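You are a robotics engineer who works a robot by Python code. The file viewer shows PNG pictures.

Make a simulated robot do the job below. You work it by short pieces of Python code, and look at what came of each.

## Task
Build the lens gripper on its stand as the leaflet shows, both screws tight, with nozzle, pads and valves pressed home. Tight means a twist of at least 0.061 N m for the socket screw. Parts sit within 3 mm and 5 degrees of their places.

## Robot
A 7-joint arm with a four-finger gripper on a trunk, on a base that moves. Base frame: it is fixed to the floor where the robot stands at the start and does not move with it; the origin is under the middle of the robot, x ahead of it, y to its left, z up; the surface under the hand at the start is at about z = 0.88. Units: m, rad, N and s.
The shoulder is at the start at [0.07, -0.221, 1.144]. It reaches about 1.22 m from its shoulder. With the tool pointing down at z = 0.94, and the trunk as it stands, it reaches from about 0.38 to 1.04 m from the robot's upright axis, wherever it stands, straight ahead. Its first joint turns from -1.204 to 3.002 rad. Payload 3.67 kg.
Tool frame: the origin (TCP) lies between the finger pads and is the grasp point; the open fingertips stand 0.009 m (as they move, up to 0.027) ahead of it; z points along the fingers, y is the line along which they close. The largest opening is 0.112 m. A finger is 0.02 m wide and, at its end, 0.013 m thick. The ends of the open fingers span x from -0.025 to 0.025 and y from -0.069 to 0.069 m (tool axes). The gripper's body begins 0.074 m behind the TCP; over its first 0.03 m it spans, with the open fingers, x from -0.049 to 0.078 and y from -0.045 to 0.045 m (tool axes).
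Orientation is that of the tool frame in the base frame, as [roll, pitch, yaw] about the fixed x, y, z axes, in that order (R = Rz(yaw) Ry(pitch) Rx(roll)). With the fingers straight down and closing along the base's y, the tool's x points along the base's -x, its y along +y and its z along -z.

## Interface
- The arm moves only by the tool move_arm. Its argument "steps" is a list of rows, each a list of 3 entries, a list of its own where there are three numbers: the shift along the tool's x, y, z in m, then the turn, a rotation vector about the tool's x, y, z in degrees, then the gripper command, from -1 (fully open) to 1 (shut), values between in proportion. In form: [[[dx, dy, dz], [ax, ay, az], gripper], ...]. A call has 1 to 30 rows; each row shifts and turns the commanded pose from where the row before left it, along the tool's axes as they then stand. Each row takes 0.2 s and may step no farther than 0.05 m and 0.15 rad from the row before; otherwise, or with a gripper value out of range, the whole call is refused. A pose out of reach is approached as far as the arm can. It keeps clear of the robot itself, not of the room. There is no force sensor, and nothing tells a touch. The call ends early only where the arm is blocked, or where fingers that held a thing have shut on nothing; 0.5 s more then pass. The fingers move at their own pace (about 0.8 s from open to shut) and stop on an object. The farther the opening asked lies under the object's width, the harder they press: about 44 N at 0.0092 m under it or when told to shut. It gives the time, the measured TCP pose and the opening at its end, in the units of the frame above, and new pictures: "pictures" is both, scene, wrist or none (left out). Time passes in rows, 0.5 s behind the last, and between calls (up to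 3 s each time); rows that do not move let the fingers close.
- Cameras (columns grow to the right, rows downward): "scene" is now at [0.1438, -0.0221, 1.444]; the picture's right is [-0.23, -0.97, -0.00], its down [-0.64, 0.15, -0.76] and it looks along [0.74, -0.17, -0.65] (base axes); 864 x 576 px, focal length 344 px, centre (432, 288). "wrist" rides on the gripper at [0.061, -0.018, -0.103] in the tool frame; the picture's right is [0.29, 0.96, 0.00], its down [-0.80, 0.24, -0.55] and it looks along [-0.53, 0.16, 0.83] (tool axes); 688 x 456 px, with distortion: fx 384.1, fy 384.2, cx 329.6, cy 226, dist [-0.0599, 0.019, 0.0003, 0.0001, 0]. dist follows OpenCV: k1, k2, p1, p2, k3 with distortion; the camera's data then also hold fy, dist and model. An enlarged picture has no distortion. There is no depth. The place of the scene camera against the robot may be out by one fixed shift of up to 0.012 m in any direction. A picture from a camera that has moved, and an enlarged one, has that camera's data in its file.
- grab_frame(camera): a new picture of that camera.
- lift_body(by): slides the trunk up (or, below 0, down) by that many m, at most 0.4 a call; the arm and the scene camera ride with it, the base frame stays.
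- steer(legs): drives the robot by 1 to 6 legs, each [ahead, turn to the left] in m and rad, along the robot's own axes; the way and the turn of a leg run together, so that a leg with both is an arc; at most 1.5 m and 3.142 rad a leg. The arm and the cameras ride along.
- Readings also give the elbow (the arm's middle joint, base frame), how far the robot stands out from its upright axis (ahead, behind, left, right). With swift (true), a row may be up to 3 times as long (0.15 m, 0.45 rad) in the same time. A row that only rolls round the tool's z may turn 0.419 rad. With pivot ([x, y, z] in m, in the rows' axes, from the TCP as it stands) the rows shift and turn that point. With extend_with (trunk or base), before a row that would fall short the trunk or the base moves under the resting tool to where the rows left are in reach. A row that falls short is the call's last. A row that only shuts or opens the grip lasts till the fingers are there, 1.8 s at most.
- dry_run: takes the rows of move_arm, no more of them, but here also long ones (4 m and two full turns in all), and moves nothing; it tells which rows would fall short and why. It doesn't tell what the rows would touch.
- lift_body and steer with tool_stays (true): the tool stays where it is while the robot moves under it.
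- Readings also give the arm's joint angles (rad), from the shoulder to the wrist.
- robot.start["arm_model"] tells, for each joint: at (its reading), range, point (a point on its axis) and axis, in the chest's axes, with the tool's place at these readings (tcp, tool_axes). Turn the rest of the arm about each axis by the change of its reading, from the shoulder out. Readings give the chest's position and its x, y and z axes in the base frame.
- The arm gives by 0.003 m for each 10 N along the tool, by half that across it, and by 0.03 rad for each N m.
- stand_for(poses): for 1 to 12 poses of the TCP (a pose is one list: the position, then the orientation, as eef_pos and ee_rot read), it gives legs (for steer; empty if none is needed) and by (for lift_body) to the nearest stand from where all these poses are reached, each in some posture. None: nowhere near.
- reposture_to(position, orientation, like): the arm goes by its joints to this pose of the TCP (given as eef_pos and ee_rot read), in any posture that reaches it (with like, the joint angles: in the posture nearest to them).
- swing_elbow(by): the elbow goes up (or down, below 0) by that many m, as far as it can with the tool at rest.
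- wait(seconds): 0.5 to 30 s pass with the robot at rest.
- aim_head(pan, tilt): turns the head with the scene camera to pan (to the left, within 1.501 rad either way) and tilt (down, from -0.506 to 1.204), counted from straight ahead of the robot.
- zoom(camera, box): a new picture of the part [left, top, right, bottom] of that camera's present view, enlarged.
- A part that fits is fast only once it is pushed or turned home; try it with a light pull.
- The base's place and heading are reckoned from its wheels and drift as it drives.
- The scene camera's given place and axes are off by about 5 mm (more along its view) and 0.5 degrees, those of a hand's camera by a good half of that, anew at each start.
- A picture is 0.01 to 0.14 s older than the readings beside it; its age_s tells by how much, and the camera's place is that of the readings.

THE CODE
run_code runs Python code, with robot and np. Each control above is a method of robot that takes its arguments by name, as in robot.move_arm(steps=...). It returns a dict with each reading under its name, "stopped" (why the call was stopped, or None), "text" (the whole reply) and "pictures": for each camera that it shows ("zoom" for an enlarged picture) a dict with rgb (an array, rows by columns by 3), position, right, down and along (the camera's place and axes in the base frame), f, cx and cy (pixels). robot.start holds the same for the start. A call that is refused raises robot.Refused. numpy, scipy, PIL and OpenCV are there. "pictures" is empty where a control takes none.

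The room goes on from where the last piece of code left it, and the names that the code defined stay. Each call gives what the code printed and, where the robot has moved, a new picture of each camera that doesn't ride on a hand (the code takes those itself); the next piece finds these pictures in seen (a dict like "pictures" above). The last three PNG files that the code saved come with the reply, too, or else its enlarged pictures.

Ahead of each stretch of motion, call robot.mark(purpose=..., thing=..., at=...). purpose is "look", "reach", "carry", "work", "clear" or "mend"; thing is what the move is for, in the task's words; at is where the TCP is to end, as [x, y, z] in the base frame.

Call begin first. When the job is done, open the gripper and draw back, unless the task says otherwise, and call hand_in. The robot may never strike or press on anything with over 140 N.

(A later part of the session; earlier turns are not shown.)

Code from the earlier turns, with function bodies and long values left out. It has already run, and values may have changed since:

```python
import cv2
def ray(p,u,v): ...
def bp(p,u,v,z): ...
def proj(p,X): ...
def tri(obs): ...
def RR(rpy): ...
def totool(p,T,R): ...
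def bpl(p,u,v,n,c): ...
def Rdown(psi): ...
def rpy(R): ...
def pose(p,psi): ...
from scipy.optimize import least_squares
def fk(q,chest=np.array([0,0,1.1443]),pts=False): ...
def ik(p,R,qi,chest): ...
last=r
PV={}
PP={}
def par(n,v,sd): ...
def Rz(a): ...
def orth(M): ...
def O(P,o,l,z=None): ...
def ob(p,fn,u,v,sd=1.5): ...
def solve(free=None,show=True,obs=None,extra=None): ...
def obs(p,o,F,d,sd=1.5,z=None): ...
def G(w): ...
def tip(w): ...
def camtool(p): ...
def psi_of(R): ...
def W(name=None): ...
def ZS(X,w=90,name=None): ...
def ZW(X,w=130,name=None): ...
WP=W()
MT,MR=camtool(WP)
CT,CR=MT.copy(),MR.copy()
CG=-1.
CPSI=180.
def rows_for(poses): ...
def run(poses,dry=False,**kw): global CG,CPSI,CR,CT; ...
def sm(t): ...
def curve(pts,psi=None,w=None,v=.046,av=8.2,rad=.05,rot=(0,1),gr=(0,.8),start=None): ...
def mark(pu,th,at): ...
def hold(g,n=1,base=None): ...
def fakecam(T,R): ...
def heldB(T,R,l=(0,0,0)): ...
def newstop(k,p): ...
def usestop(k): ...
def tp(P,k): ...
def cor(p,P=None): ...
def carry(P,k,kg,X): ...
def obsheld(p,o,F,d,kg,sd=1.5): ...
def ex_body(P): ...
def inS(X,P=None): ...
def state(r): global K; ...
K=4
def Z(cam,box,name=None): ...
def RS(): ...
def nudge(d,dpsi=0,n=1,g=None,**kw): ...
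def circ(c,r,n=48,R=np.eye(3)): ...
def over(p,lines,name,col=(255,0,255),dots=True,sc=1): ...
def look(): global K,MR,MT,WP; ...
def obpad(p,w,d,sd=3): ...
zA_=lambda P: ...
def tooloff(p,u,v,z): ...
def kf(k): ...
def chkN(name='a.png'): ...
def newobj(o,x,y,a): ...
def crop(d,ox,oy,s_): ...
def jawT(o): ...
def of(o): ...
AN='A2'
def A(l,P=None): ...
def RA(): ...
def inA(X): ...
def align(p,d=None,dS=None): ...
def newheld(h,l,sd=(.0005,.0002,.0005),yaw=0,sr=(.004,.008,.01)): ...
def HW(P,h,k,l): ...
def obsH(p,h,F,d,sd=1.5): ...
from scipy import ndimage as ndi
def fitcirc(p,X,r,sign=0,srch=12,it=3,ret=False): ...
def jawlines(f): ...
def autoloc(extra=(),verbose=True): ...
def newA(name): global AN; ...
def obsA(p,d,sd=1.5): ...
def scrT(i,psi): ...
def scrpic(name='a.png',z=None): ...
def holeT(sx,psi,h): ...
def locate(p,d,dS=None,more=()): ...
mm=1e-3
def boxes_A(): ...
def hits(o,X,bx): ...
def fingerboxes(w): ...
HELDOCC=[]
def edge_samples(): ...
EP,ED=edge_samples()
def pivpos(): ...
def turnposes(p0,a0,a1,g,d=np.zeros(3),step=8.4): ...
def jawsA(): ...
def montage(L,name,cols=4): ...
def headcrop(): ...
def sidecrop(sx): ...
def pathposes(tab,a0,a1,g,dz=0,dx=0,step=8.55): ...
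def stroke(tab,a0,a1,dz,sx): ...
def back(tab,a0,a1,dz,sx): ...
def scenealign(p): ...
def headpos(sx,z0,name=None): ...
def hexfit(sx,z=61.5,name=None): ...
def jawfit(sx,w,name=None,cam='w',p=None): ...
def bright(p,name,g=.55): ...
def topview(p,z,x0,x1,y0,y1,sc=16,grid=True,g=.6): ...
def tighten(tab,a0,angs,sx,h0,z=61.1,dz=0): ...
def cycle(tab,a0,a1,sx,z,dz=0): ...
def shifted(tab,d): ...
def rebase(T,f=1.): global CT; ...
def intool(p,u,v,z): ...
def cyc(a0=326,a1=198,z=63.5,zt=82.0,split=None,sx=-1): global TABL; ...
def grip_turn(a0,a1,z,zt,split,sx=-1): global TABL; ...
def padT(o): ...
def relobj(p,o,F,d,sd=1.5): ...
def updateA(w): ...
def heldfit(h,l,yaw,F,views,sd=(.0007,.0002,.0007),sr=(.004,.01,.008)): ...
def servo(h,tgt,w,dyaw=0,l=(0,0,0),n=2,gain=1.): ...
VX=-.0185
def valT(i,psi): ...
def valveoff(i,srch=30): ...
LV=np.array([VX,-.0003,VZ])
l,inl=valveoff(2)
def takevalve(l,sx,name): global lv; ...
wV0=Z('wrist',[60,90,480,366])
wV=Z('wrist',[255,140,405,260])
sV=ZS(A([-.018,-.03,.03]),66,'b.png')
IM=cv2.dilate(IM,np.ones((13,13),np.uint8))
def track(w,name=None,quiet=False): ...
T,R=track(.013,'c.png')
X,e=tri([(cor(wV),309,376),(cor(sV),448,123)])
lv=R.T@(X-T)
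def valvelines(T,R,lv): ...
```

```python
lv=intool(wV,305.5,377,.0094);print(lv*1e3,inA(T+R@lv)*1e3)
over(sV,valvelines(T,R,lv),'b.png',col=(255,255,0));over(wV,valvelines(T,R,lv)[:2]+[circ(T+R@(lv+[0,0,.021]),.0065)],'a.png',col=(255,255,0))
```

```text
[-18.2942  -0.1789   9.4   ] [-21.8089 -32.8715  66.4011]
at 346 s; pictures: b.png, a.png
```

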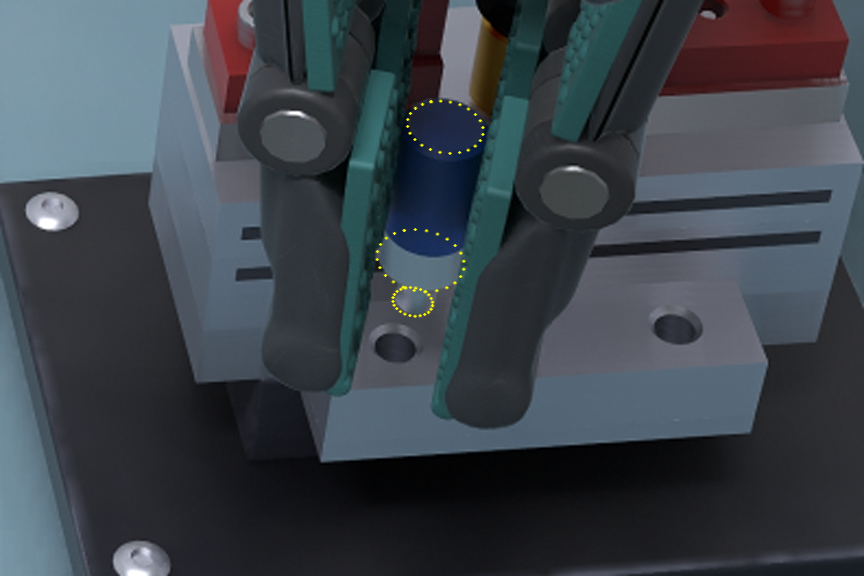

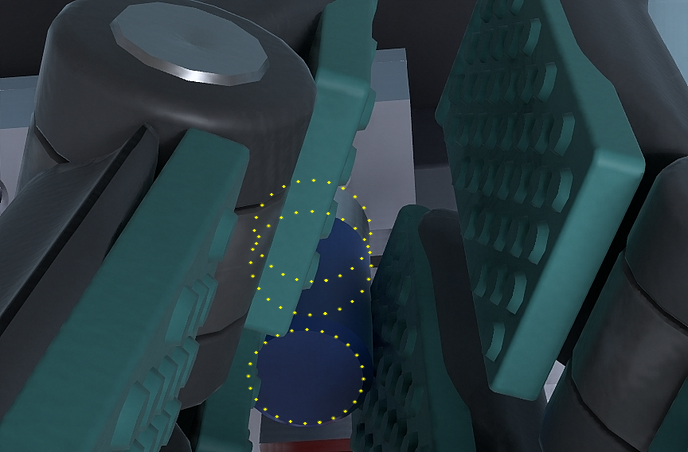

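```python
def valveto(h,sx):
    newheld(h,lv+[0,0,.038]);T,R=tp(PV,K);X0=CT+CR@lv;X1=X0+A([sx*.022,-.029,.0195])-HW(PV,h,K,[0,0,0]);a0=CPSI;a1=a0+(np.degrees(PV[AN+'a'])-90)%360-psi_of(R)
    ps=[]
    for tr,tpz in((.34,.1),(.67,.25),(1,.5),(1,.85),(1,1),(1,1)):
        Rn=Rdown(a0+(a1-a0)*tr);ps.append((X0+(X1-X0)*tpz-Rn@lv,Rn,1.))
    run(ps);track(.013,'c.png');e=inA(HW(PV,h,K,[0,0,0]))*1e3;print('  stem tip',e);return e
def valvepic(sx,name='b.png'):
    p=ZS(A([sx*.012,-.03,.03]),72);T,R=tp(PV,K);over(p,valvelines(T,R,lv)[1:]+[circ(A([a*.022,-.029,.016]),.0042) for a in(1,-1)],name,col=(255,255,0));return p
e=valveto('H5',-1);sV=valvepic(-1)
```

```text
t 347.3 stop None | T [ 0.7222 -0.2558  0.9791] psi 171.61 | err mm [ 0.52 -0.01 -0.85] mrad [0.1 5.2 1.3] | open 0.0133 | q [2.346, 0.983, 0.791, 2.257, -1.307, -1.255, 1.215] chest z 1.1441
  track n 225 of 246 rms 0.22 tool in A [-22.39 -49.68  67.61] tilt [ 0.  -3.7] psi 171.35 true-cmd(A) [-0.1  -0.16 -0.82]
  stem tip [-22.2296 -31.5565  20.1422]
at 347 s; pictures: scene, c.png, b.png
```

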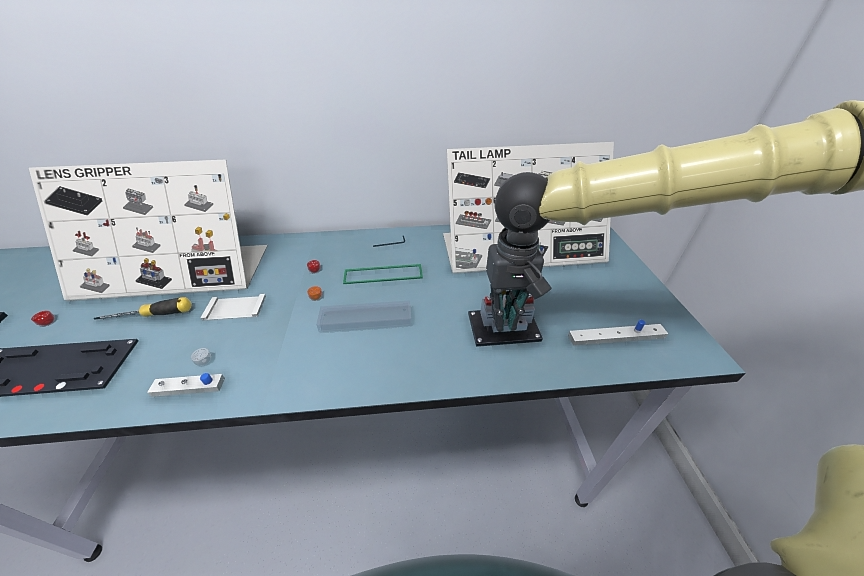

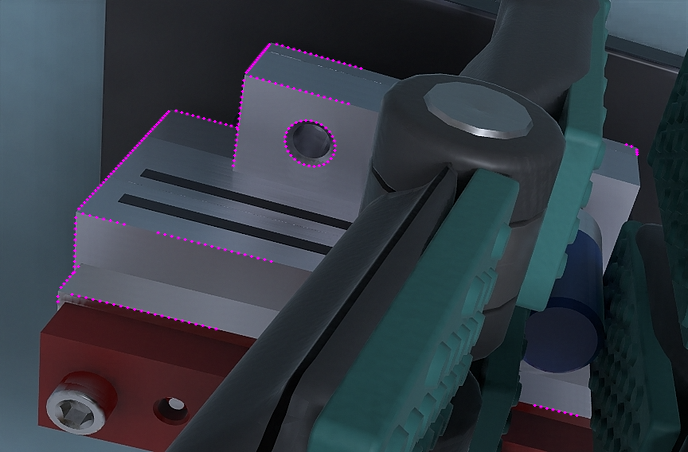

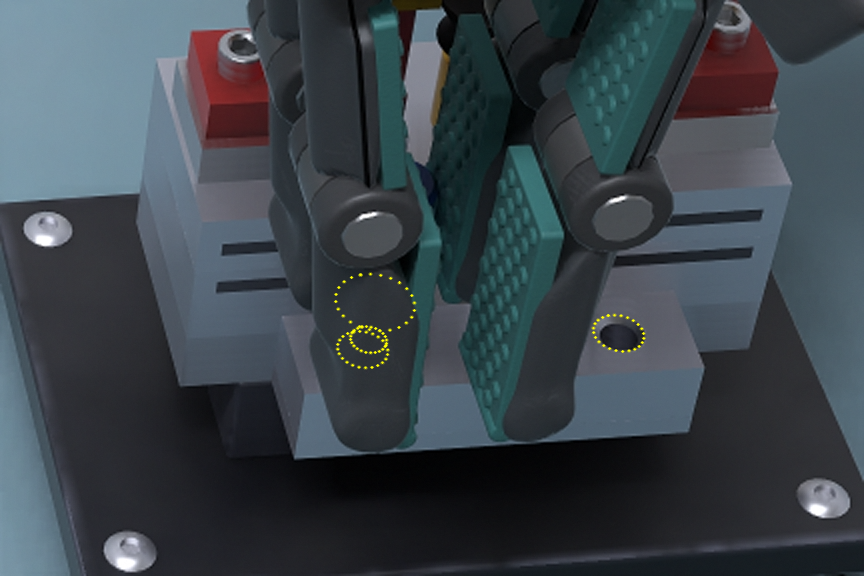

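```python
def insertvalve(h,sx,e):
    tg=[sx*22.,-29.15]
    for z in(18.8,17.8,17.3):
        if np.hypot(e[0]-tg[0],e[1]-tg[1])<.6: break
        e=servo(h,tg+[min(z,e[2])],.013,gain=.85)
    if np.hypot(e[0]-tg[0],e[1]-tg[1])<.7:
        c=CT+RA()@[(tg[0]-e[0])*.7e-3,(tg[1]-e[1])*.7e-3,0];D=(e[2]-11.5)*mm
        run([(c+[0,0,-D*t],CR,CG) for t in(.15,.4,.7,1)])
        track(.013);e=inA(HW(PV,h,K,[0,0,0]))*1e3;print('  stem tip',e)
    return e
e=insertvalve('H5',-1,e)
sV=valvepic(-1);wV=Z('wrist',[255,140,405,260]);bright(wV,'a.png',.7)
```

```text
t 348.0 stop None | T [ 0.7233 -0.2573  0.9782] psi 171.57 | err mm [-0.33 -1.06 -0.58] mrad [1.  4.8 0.7] | open 0.0133 | q [2.344, 0.983, 0.789, 2.251, -1.307, -1.253, 1.21] chest z 1.1441
  track n 220 of 241 rms 0.20 tool in A [-21.49 -47.01  66.79] tilt [-0.8 -3.4] psi 171.34 true-cmd(A) [ 0.61  0.45 -0.49]
  held at [-21.3582 -28.8801  19.3331]
t 348.5 stop None | T [ 0.7241 -0.2573  0.9764] psi 171.53 | err mm [ 0.59 -1.62 -1.11] mrad [-0.4  5.2 -0.1] | open 0.0133 | q [2.342, 0.981, 0.789, 2.25, -1.307, -1.253, 1.21] chest z 1.1441
  track n 223 of 242 rms 0.23 tool in A [-21.89 -46.54  66.29] tilt [-0.2 -3.5] psi 171.32 true-cmd(A) [0.75 1.15 0.3 ]
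  held at [-21.7329 -28.415   18.8216]
t 349.0 stop None | T [ 0.7228 -0.2552  0.9765] psi 171.49 | err mm [-0.09  0.13  0.32] mrad [-0.3  3.  -0.7] | open 0.0133 | q [2.342, 0.981, 0.787, 2.253, -1.311, -1.25, 1.215] chest z 1.1441
  track n 223 of 248 rms 0.20 tool in A [-22.75 -47.96  64.7 ] tilt [ 0.2 -2.7] psi 171.32 true-cmd(A) [0.12 0.36 0.01]
  held at [-22.5709 -29.7959  17.2498]
at 349 s; pictures: scene, b.png, a.png
```

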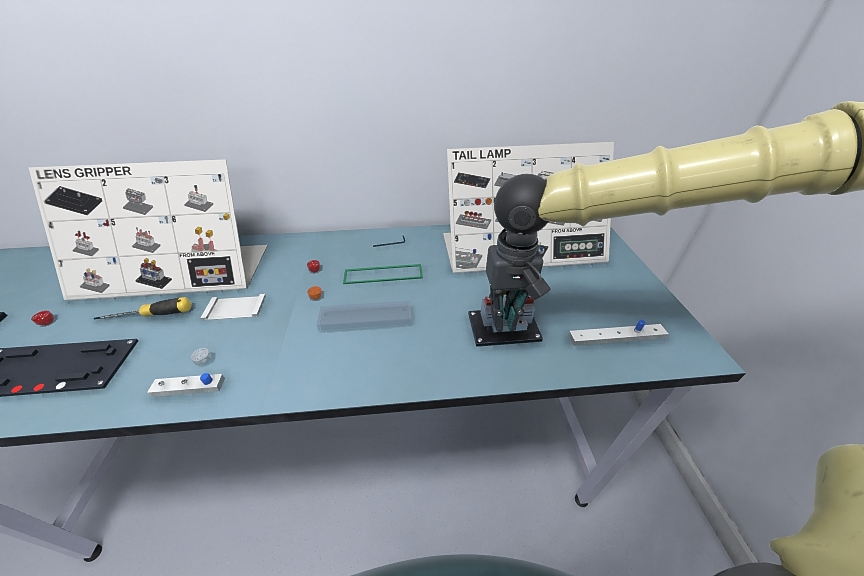

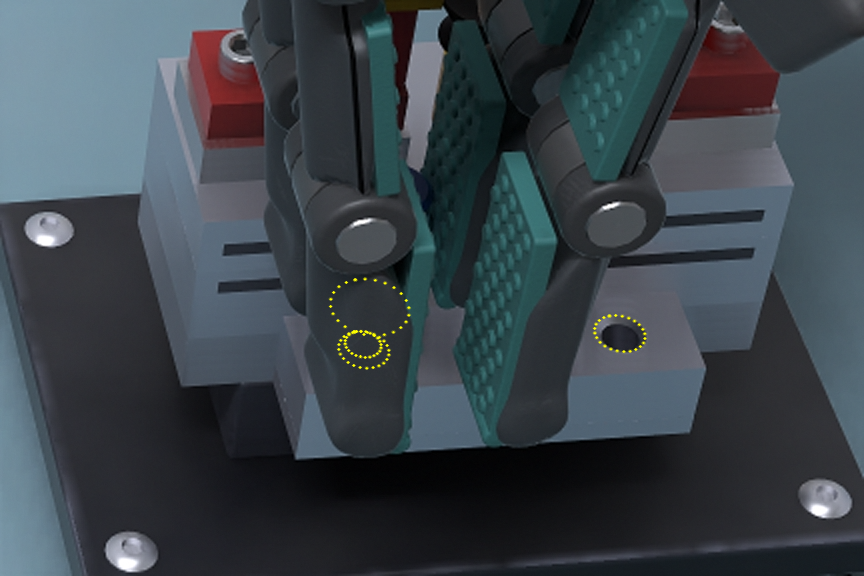

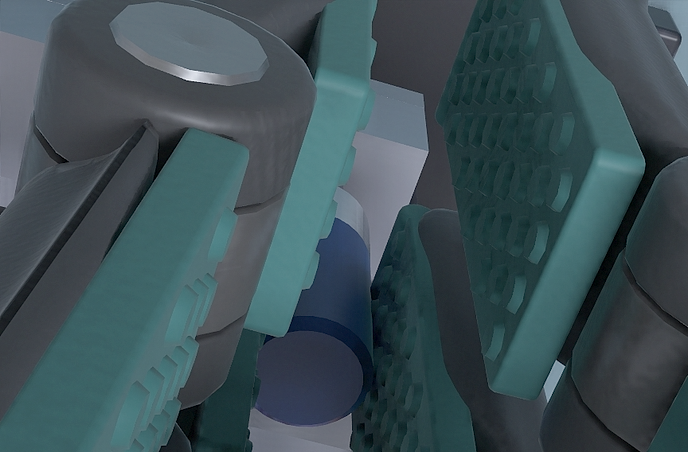

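```python
c=CT+RA()@[.0003,.0004,0]
run([(c+[0,0,-d],CR,CG) for d in(.001,.003,.006)])
track(.013);e=inA(HW(PV,'H5',K,[0,0,0]))*1e3;print(e)
sV=valvepic(-1);wV=Z('wrist',[255,140,405,260]);bright(wV,'a.png',.7)
```

```text
t 350.0 stop None | T [ 0.7228 -0.2558  0.9699] psi 171.40 | err mm [-0.46 -0.02 -0.29] mrad [-3.3  4.3 -2.3] | open 0.0133 | q [2.335, 0.976, 0.78, 2.253, -1.321, -1.241, 1.218] chest z 1.1442
  track n 221 of 242 rms 0.21 tool in A [-22.74 -47.26  59.69] tilt [ 2.1 -1.2] psi 170.85 true-cmd(A) [-0.16  0.66  1.  ]
[-22.3155 -29.027   12.2686]
at 350 s; pictures: scene, b.png, a.png
```

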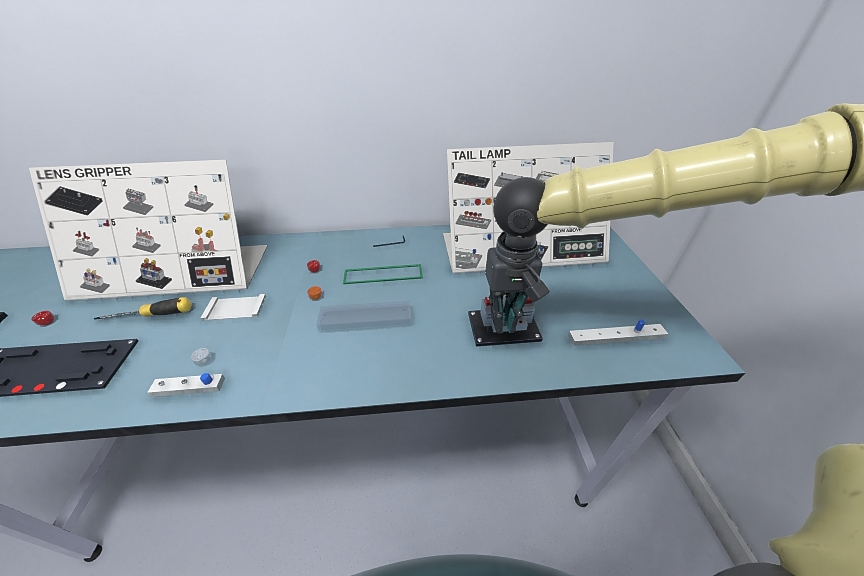

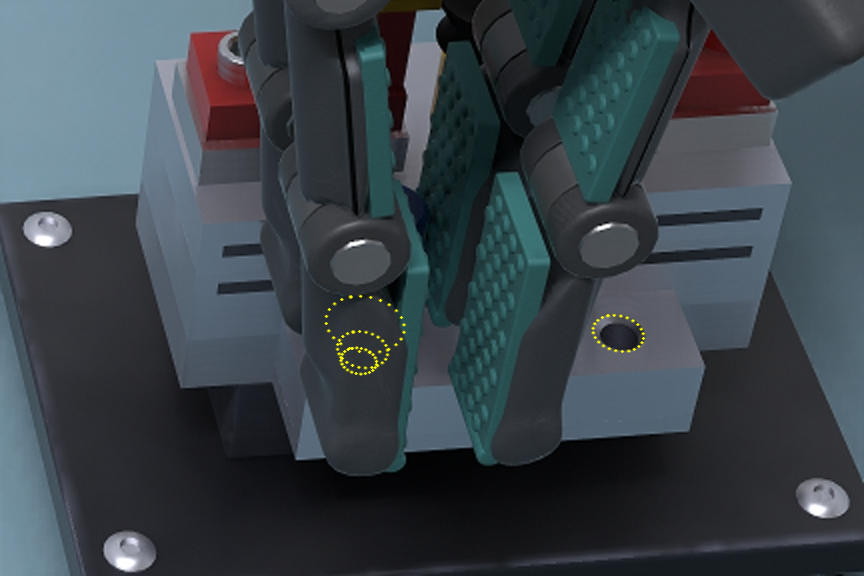

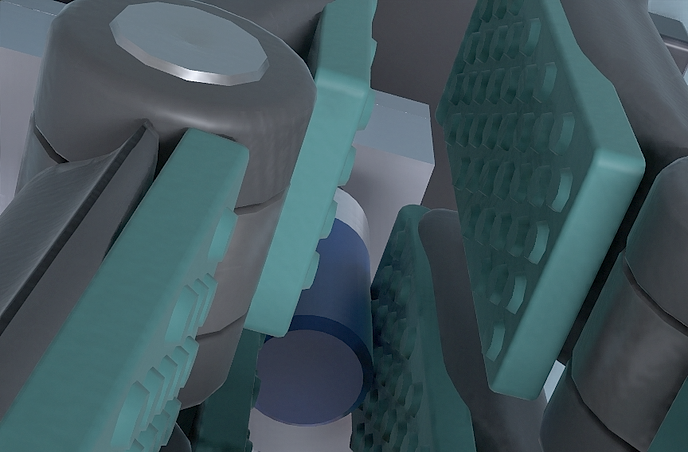

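```python
def pressvalve(h,sx,e,name):
    mark('work',name,A([sx*.022,-.029,.044])-CR@lv)
    c=CT.copy();D=(e[2]-6+5.5)*mm
    run([(c+[0,0,-D*t],CR,CG) for t in(.25,.5,.75,1,1)])
    track(.013);e1=inA(HW(PV,h,K,[0,0,0]))*1e3;print('  pressed',e1);valvepic(sx,'a.png');w1=Z('wrist',[255,140,405,260])
    if e1[2]<7.2:
        c=CT.copy()
        run([(c+[0,0,d],CR,CG) for d in(.005,.0088,.0088)])
        track(.013);print('  pulled',inA(HW(PV,h,K,[0,0,0]))*1e3);valvepic(sx,'b.png')
    w2=Z('wrist',[255,140,405,260]);montage([(255*(w['rgb'][:,180:520]/255.)**.7).astype(np.uint8) for w in(w1,w2)],'c.png',2)
pressvalve('H5',-1,e,'first valve')
```

```text
t 351.1 stop None | T [ 0.7228 -0.2557  0.9641] psi 171.30 | err mm [-0.45  0.05  5.72] mrad [-5.3 -1.4 -4.1] | open 0.0133 | q [2.32, 0.979, 0.784, 2.258, -1.342, -1.236, 1.23] chest z 1.143
  track n 230 of 247 rms 0.28 tool in A [-22.94 -46.99  53.08] tilt [ 4.9 -8.9] psi 170.70 true-cmd(A) [-0.36  0.93  6.15]
  pressed [-22.3334 -29.1244   5.5163]
t 351.9 stop None | T [ 0.7242 -0.2561  0.9675] psi 171.46 | err mm [ 0.91 -0.38  0.23] mrad [ 1.4  7.4 -1.3] | open 0.0133 | q [2.327, 0.977, 0.785, 2.251, -1.323, -1.241, 1.216] chest z 1.1432
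  track n 145 of 245 rms 0.59 tool in A [-22.28 -47.76  54.07] tilt [-12.    0.1] psi 170.87 true-cmd(A) [ 0.3   0.16 -1.66]
  pulled [-22.5341 -29.4567   6.6701]
at 352 s; pictures: scene, a.png, b.png, c.png
```

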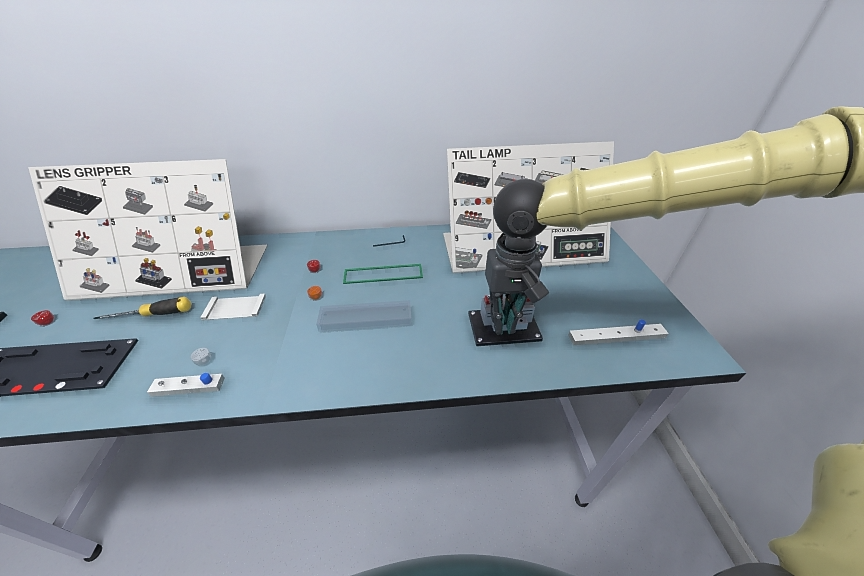

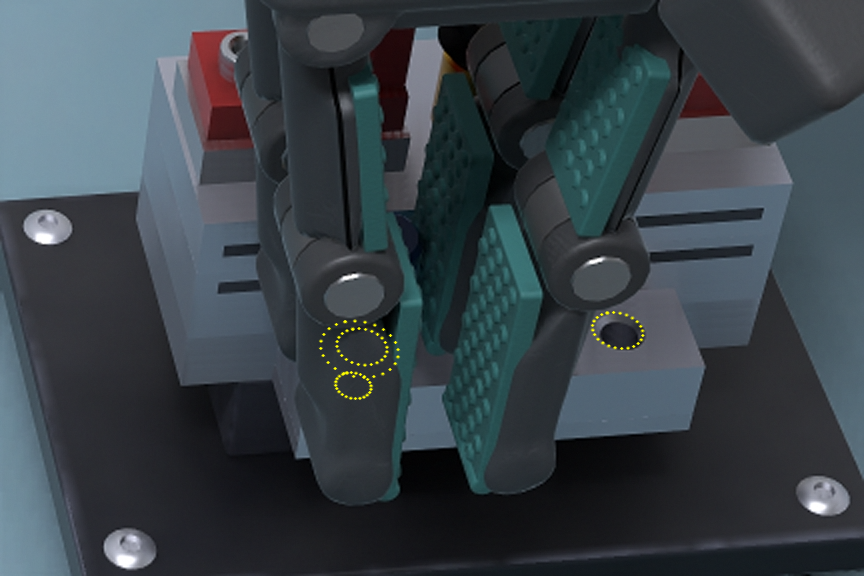

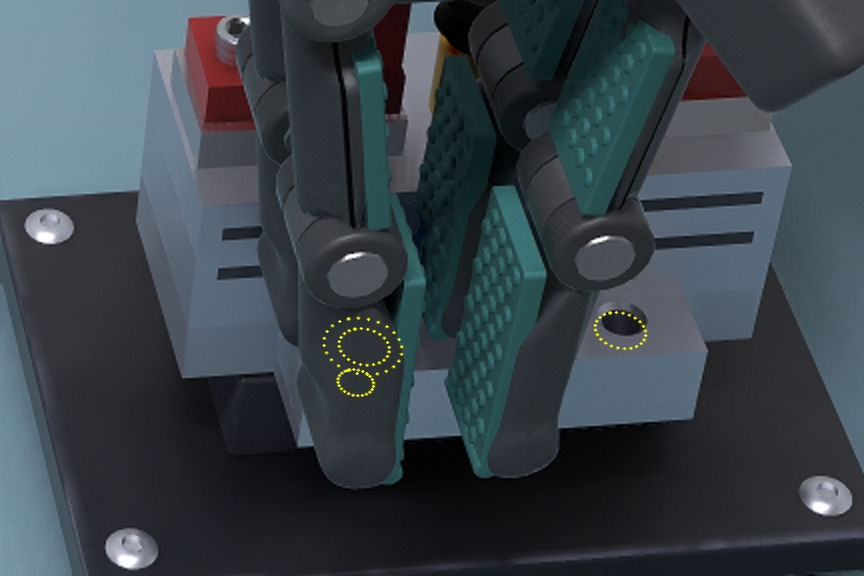

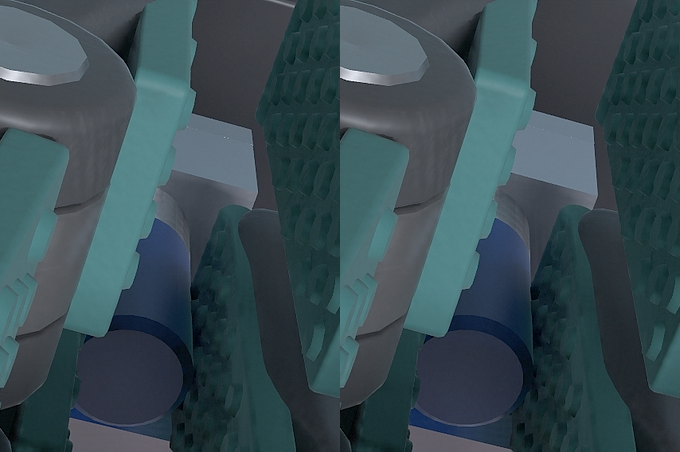

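```python
print(CT, CPSI, CG, inA(CT)*1000)
```

```text
[ 0.7233 -0.2557  0.9672] 171.53171391768132 1.0 [-22.5729 -47.9203  55.7233]
at 352 s; pictures: none, as the robot has not moved
```

```python
c=CT.copy()
mark('clear','first valve',A([-.022,-.058,.085]))
ps=[(c+[0,0,-.003],CR,1.),(c+[0,0,-.0045],CR,1.),(c+[0,0,-.0045],CR,G(.024))]
r=run(ps)
p=ZS(A([0,0,.04]),110,'a.png')
print(last['opening'],inA(MT)*1e3)
```

```text
t 352.7 stop None | T [ 0.7243 -0.2551  0.9632] psi 171.42 | err mm [1.05 0.66 0.49] mrad [-3.7  4.1 -1.9] | open 0.0235 | q [2.321, 0.974, 0.78, 2.255, -1.333, -1.234, 1.225] chest z 1.1434
0.0235 [-23.3847 -46.9827  51.7086]
at 353 s; pictures: scene, a.png
```

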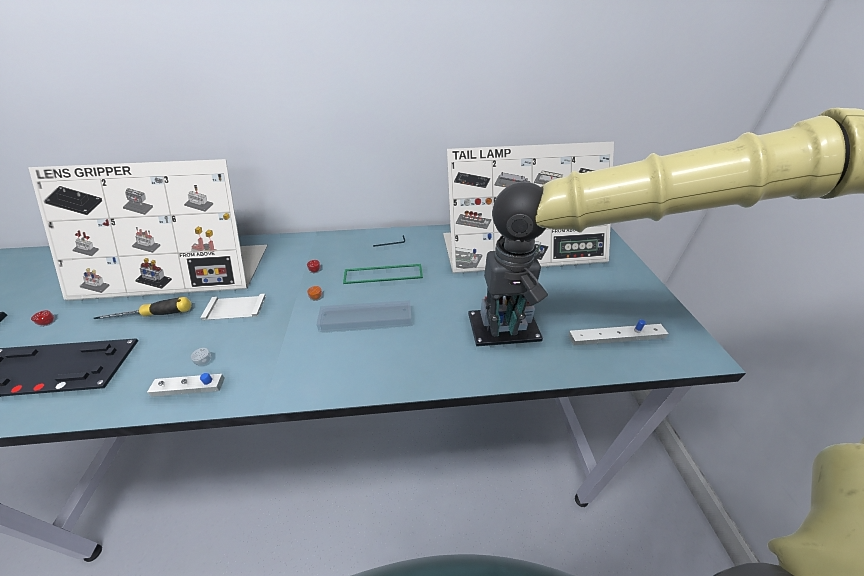

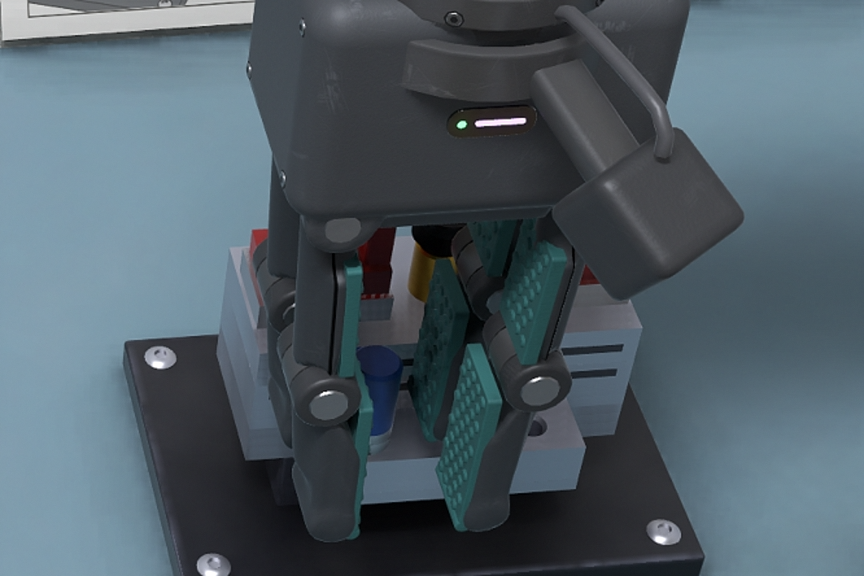

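```python
HELDOCC[:]=[]
tv=valT(3,150);print(tv, inA(tv)*1e3)
mark('reach','second valve',tv)
ps=[(A([-.0226,-.051,.062]),CR,CG)]
ps+=curve([A([-.0226,-.060,.102]),A([.08,-.060,.105]),tv+[0,0,.06],tv+[0,0,.03]],150,w=.026,rot=(.2,.8),rad=.02,start=(ps[-1][0],CPSI,CG))
for q in ps: print(np.round(inA(q[0])*1e3,1),round(psi_of(q[1]),1))
run(ps,dry=True)
```

```text
[ 0.6643 -0.5371  0.9327] [264.4602 -63.6624  21.1725]
[-22.6 -51.   62. ] 171.5
[-22.3 -56.4  86. ] 171.5
[ 14.7 -60.  103.1] 171.5
[ 59.5 -60.  104.4] 166.8
[104.2 -60.5 101.8] 162.2
[148.7 -61.4  96.1] 157.5
[193.1 -62.2  90.4] 152.8
[237.6 -63.1  84.6] 150.0
[264.3 -63.7  69.1] 150.0
[264.5 -63.7  51.2] 150.0
every row is in reach
at 353 s; pictures: scene
```

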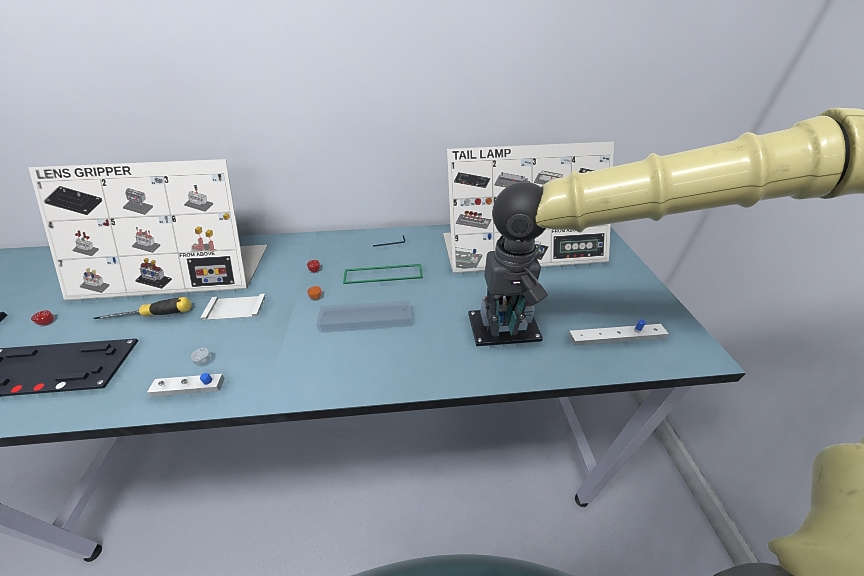

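```python
run(ps)
l,_=valveoff(3)
p=ZS(A([0,0,.04]),110);over(p,jawsA(),'a.png')
```

```text
t 355.2 stop None | T [ 0.6644 -0.5367  0.9633] psi 150.14 | err mm [0.12 0.42 0.59] mrad [0.8 3.7 2.5] | open 0.0263 | q [2.615, 1.682, 0.681, 2.157, -1.566, -1.754, 1.044] chest z 1.1439
valve top in tool [-17.6371   1.0251  40.027 ] 1.003 0.78
at 355 s; pictures: scene, b.png, a.png
```

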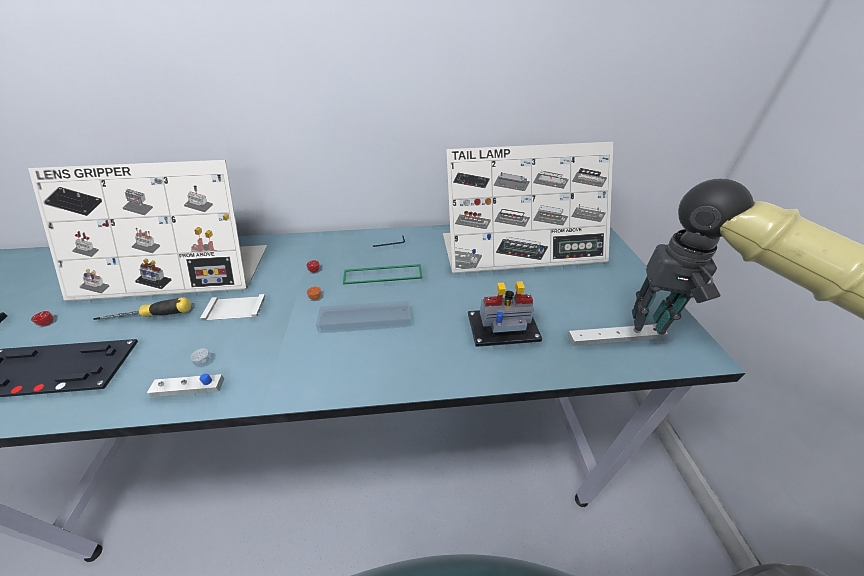

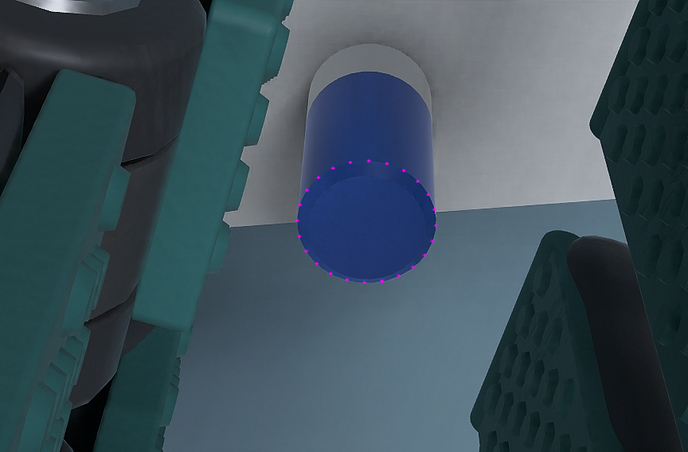

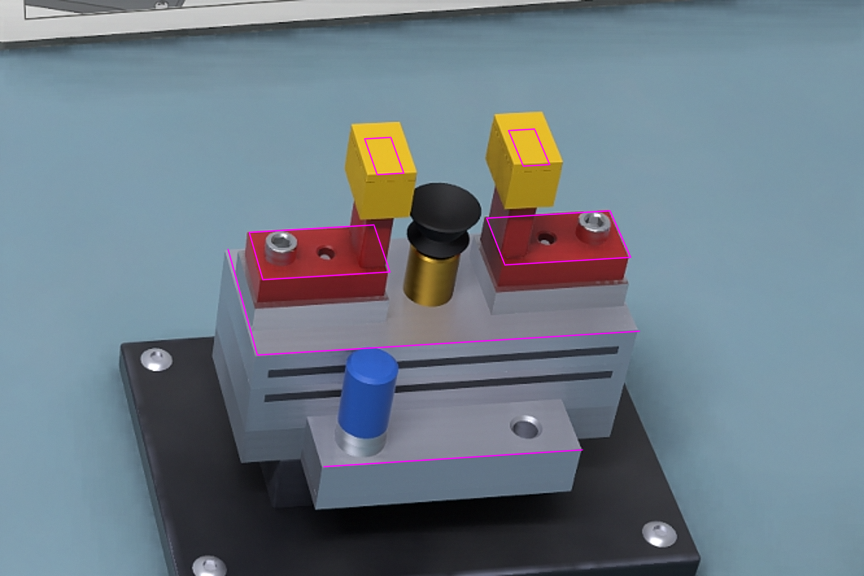

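```python
c=CT+MR@(l-LV)
print(LV*1e3,(c-CT)*1e3)
run([(c+[0,0,h],CR,G(.025)) for h in(.017,.006,.001,0,0)])
l,_=valveoff(3)
```

```text
[-18.5  -0.3   9.5] [ -0.2011   1.6019 -30.5253]
t 356.2 stop None | T [ 0.664  -0.536   0.9316] psi 150.20 | err mm [-0.06 -0.55 -0.55] mrad [-1.4  3.7  3.5] | open 0.0263 | q [2.581, 1.691, 0.648, 2.162, -1.607, -1.702, 1.042] chest z 1.1443
valve top in tool [-18.8601  -0.9097   8.3771] 1.003 0.52
at 356 s; pictures: scene, b.png
```

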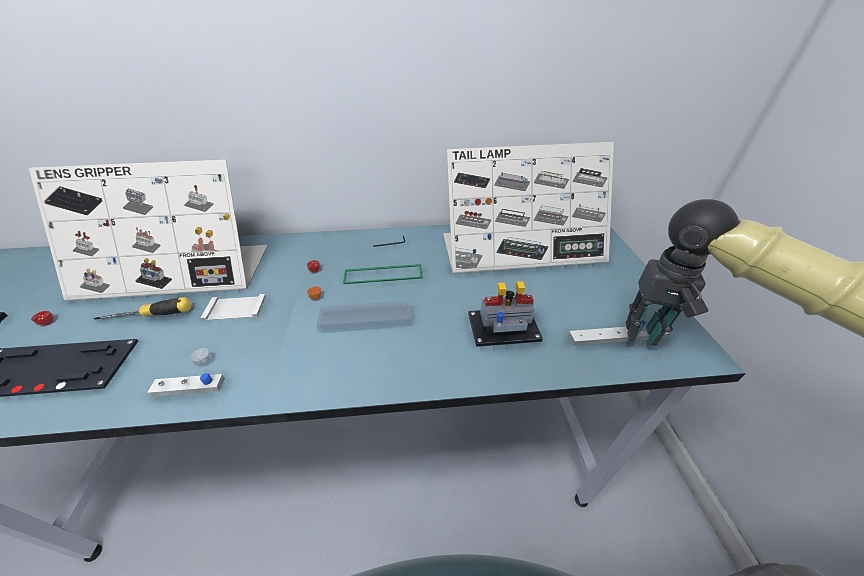

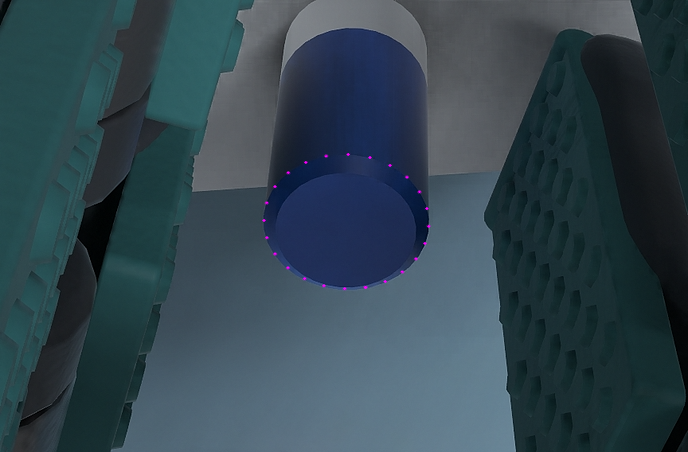

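```python
takevalve(l,+1,'second valve')
wV=Z('wrist',[255,140,405,260],'a.png');print(lv*1e3)
```

```text
t 357.4 stop None | T [ 0.6648 -0.5354  0.9313] psi 150.12 | err mm [ 0.76  0.7  -0.8 ] mrad [-0.1  4.1  2.1] | open 0.013 | q [2.581, 1.691, 0.648, 2.161, -1.606, -1.702, 1.04] chest z 1.1443
t 360.1 stop None | T [ 0.7146 -0.2931  0.989 ] psi 150.18 | err mm [ 1.13 -0.81  1.27] mrad [4.3 3.1 3.1] | open 0.013 | q [2.409, 1.066, 0.747, 2.258, -1.307, -1.304, 1.517] chest z 1.1439
  track n 62 of 62 rms 0.15 tool in A [ 16.77 -50.64  76.97] tilt [-2.1 -2.6] psi 149.69 true-cmd(A) [1.76 1.49 0.7 ]
[-18.5     -0.3      8.2757]
at 360 s; pictures: scene, c.png, a.png
```

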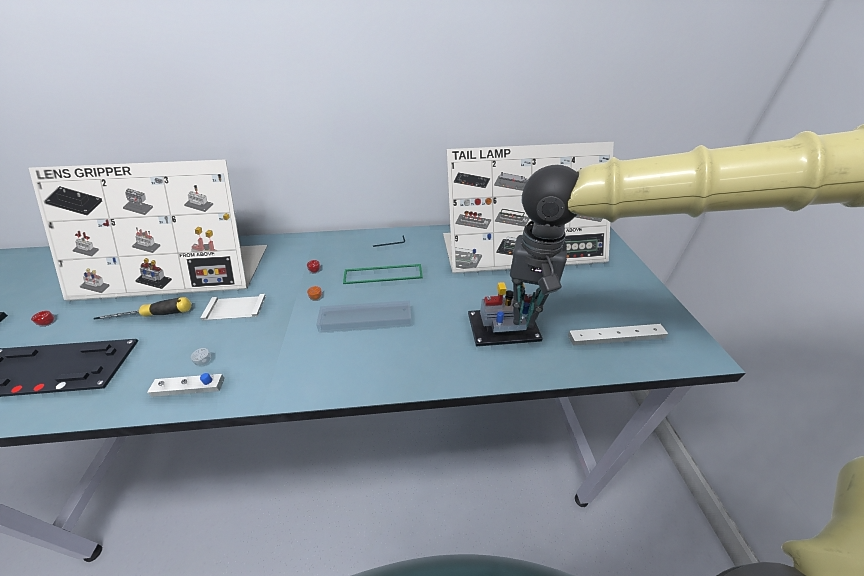

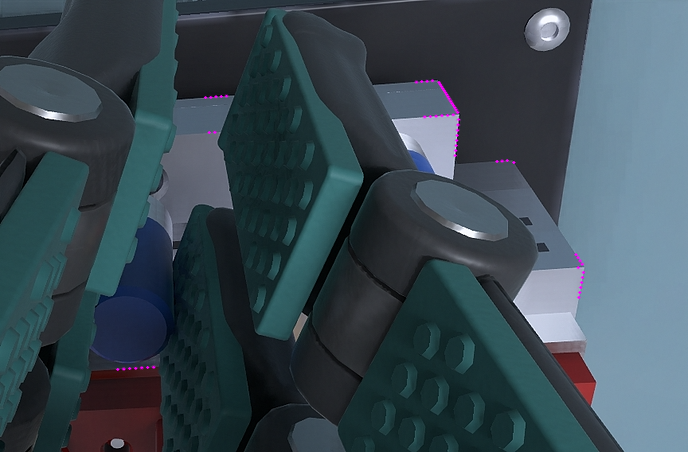

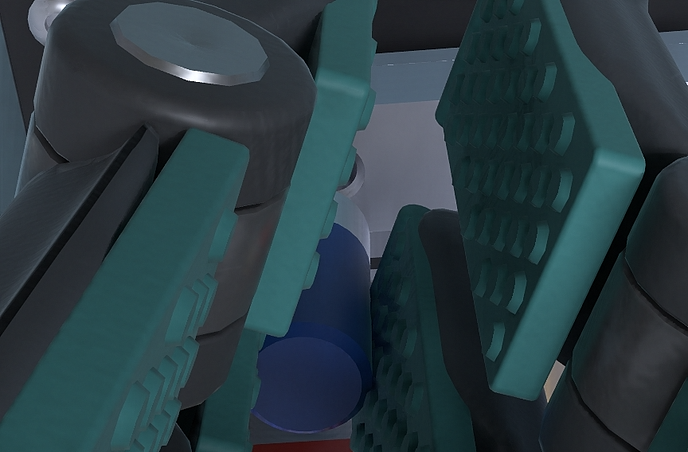

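```python
for z in(.0078,.0083,.0088): print(intool(wV,305.5,384,z)*1e3)
lv2=intool(wV,305.5,384,.0083)
wb=dict(wV);wb['rgb']=(255*(wV['rgb']/255.)**.6).astype(np.uint8)
over(wb,valvelines(MT,MR,lv2),'a.png')
```

```text
[-17.9664  -0.2308   7.8   ]
[-18.3162  -0.1427   8.3   ]
[-18.666   -0.0545   8.8   ]
at 360 s; pictures: a.png
```

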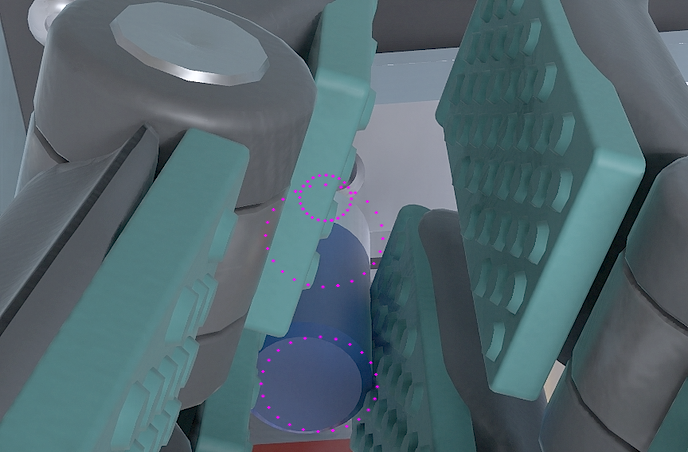

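```python
T,R=tp(PV,wV['k'])
over(wb,valvelines(T,R,lv2),'a.png')
lv=lv2.copy()
p=valvepic(1)
```

```text
at 360 s; pictures: a.png, b.png
```

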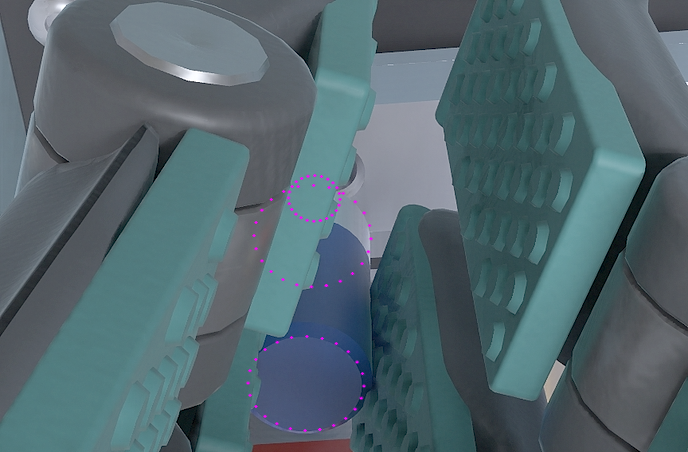

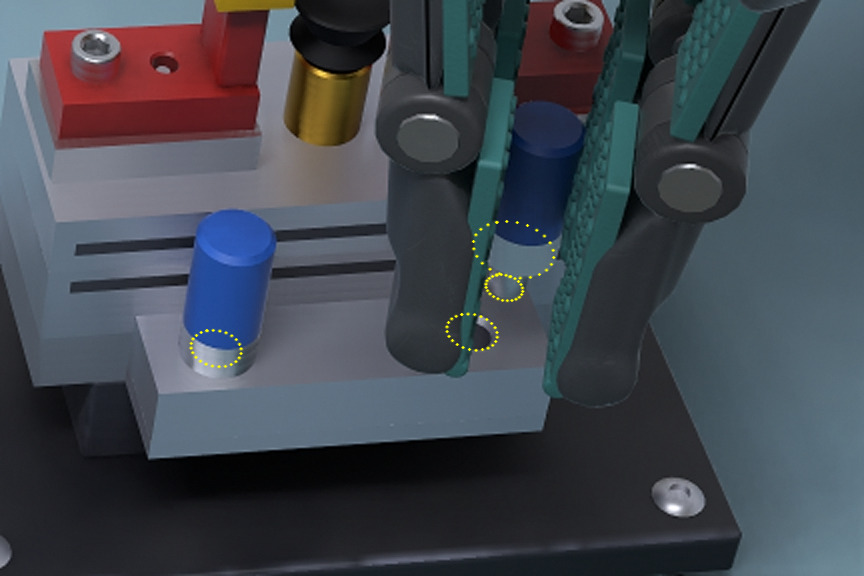

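```python
e=valveto('H6',+1);p=valvepic(1)
```

```text
t 361.5 stop None | T [ 0.7157 -0.2983  0.9775] psi 171.57 | err mm [-0.42 -0.39  0.85] mrad [ 3.3  3.5 -0.5] | open 0.013 | q [2.381, 1.082, 0.756, 2.257, -1.333, -1.304, 1.14] chest z 1.1434
  track n 17 of 19 rms 0.12 tool in A [ 21.17 -48.34  65.74] tilt [-1.7 -2.4] psi 171.49 true-cmd(A) [0.97 0.3  0.58]
  stem tip [ 21.169  -30.1352  19.397 ]
at 362 s; pictures: scene, c.png, b.png
```

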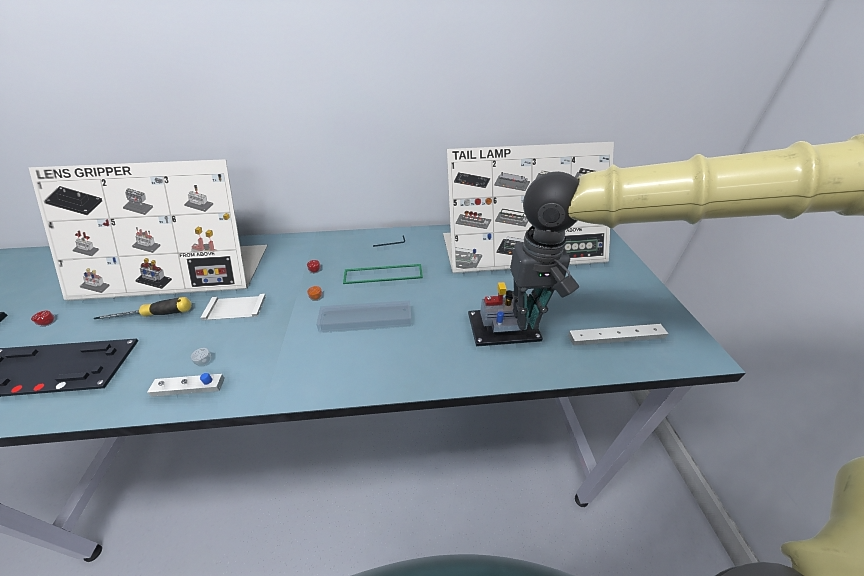

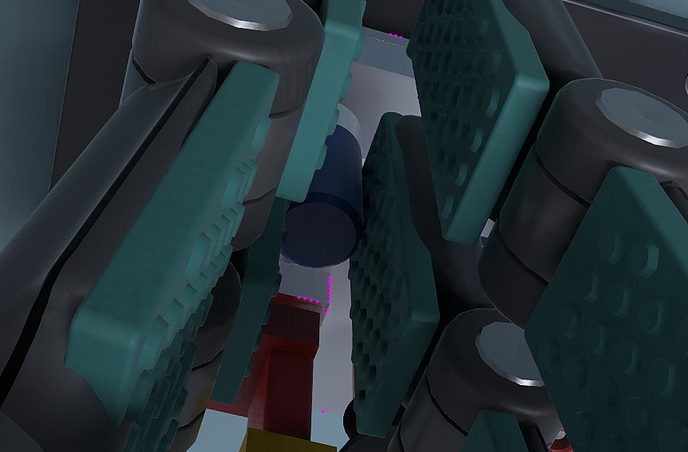

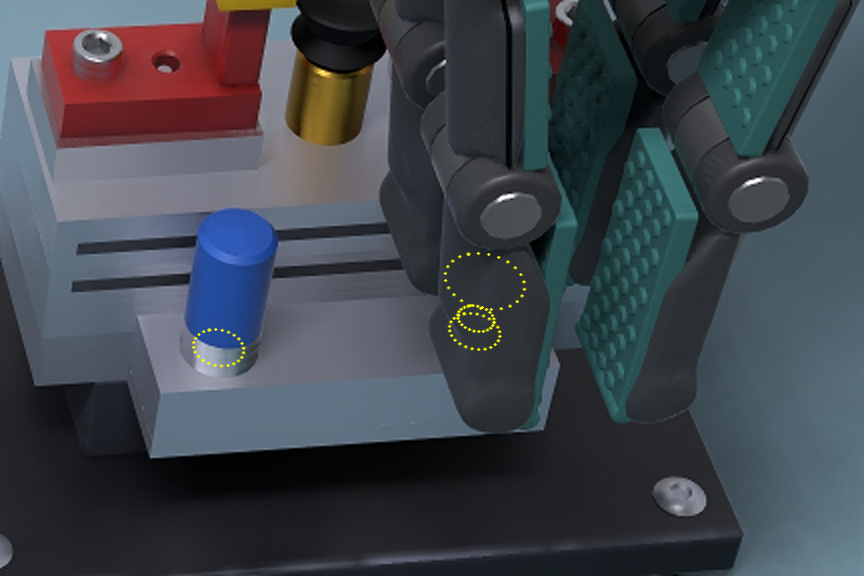

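```python
tg=[22.,-29.15]
e=servo('H6',tg+[18.0],.013,gain=.8)
if np.hypot(e[0]-tg[0],e[1]-tg[1])<.8:
    c=CT+RA()@[(tg[0]-e[0])*.6e-3,(tg[1]-e[1])*.6e-3,0];D=(e[2]-11.5)*mm
    run([(c+[0,0,-D*t],CR,CG) for t in(.15,.4,.7,1)])
    track(.013,'c.png');e=inA(HW(PV,'H6',K,[0,0,0]))*1e3;print('  stem tip',e)
w1=Z('wrist',[255,140,405,260]);wb=dict(w1);wb['rgb']=(255*(w1['rgb']/255.)**.6).astype(np.uint8);T,R=tp(PV,K);over(wb,valvelines(T,R,lv),'a.png')
p=valvepic(1)
```

```text
t 362.1 stop None | T [ 0.7171 -0.2997  0.9749] psi 171.49 | err mm [ 0.36 -0.97 -0.68] mrad [ 3.6  5.9 -1.9] | open 0.013 | q [2.377, 1.082, 0.752, 2.253, -1.335, -1.302, 1.136] chest z 1.1433
  track n 22 of 22 rms 0.19 tool in A [ 21.95 -46.66  63.39] tilt [-2.6 -3.8] psi 171.34 true-cmd(A) [ 1.09  1.2  -0.66]
  held at [ 21.959  -28.52    17.0185]
t 363.2 stop None | T [ 0.7175 -0.2982  0.9715] psi 171.56 | err mm [1.07 0.41 1.47] mrad [ 0.   1.7 -0.7] | open 0.013 | q [2.374, 1.08, 0.747, 2.258, -1.347, -1.295, 1.145] chest z 1.1434
  track n 18 of 19 rms 0.23 tool in A [ 21.6  -47.29  59.68] tilt [ 2.5 -0.5] psi 171.33 true-cmd(A) [0.71 0.95 1.16]
  stem tip [ 21.8425 -28.9964  13.3757]
at 363 s; pictures: scene, c.png, a.png, b.png
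```

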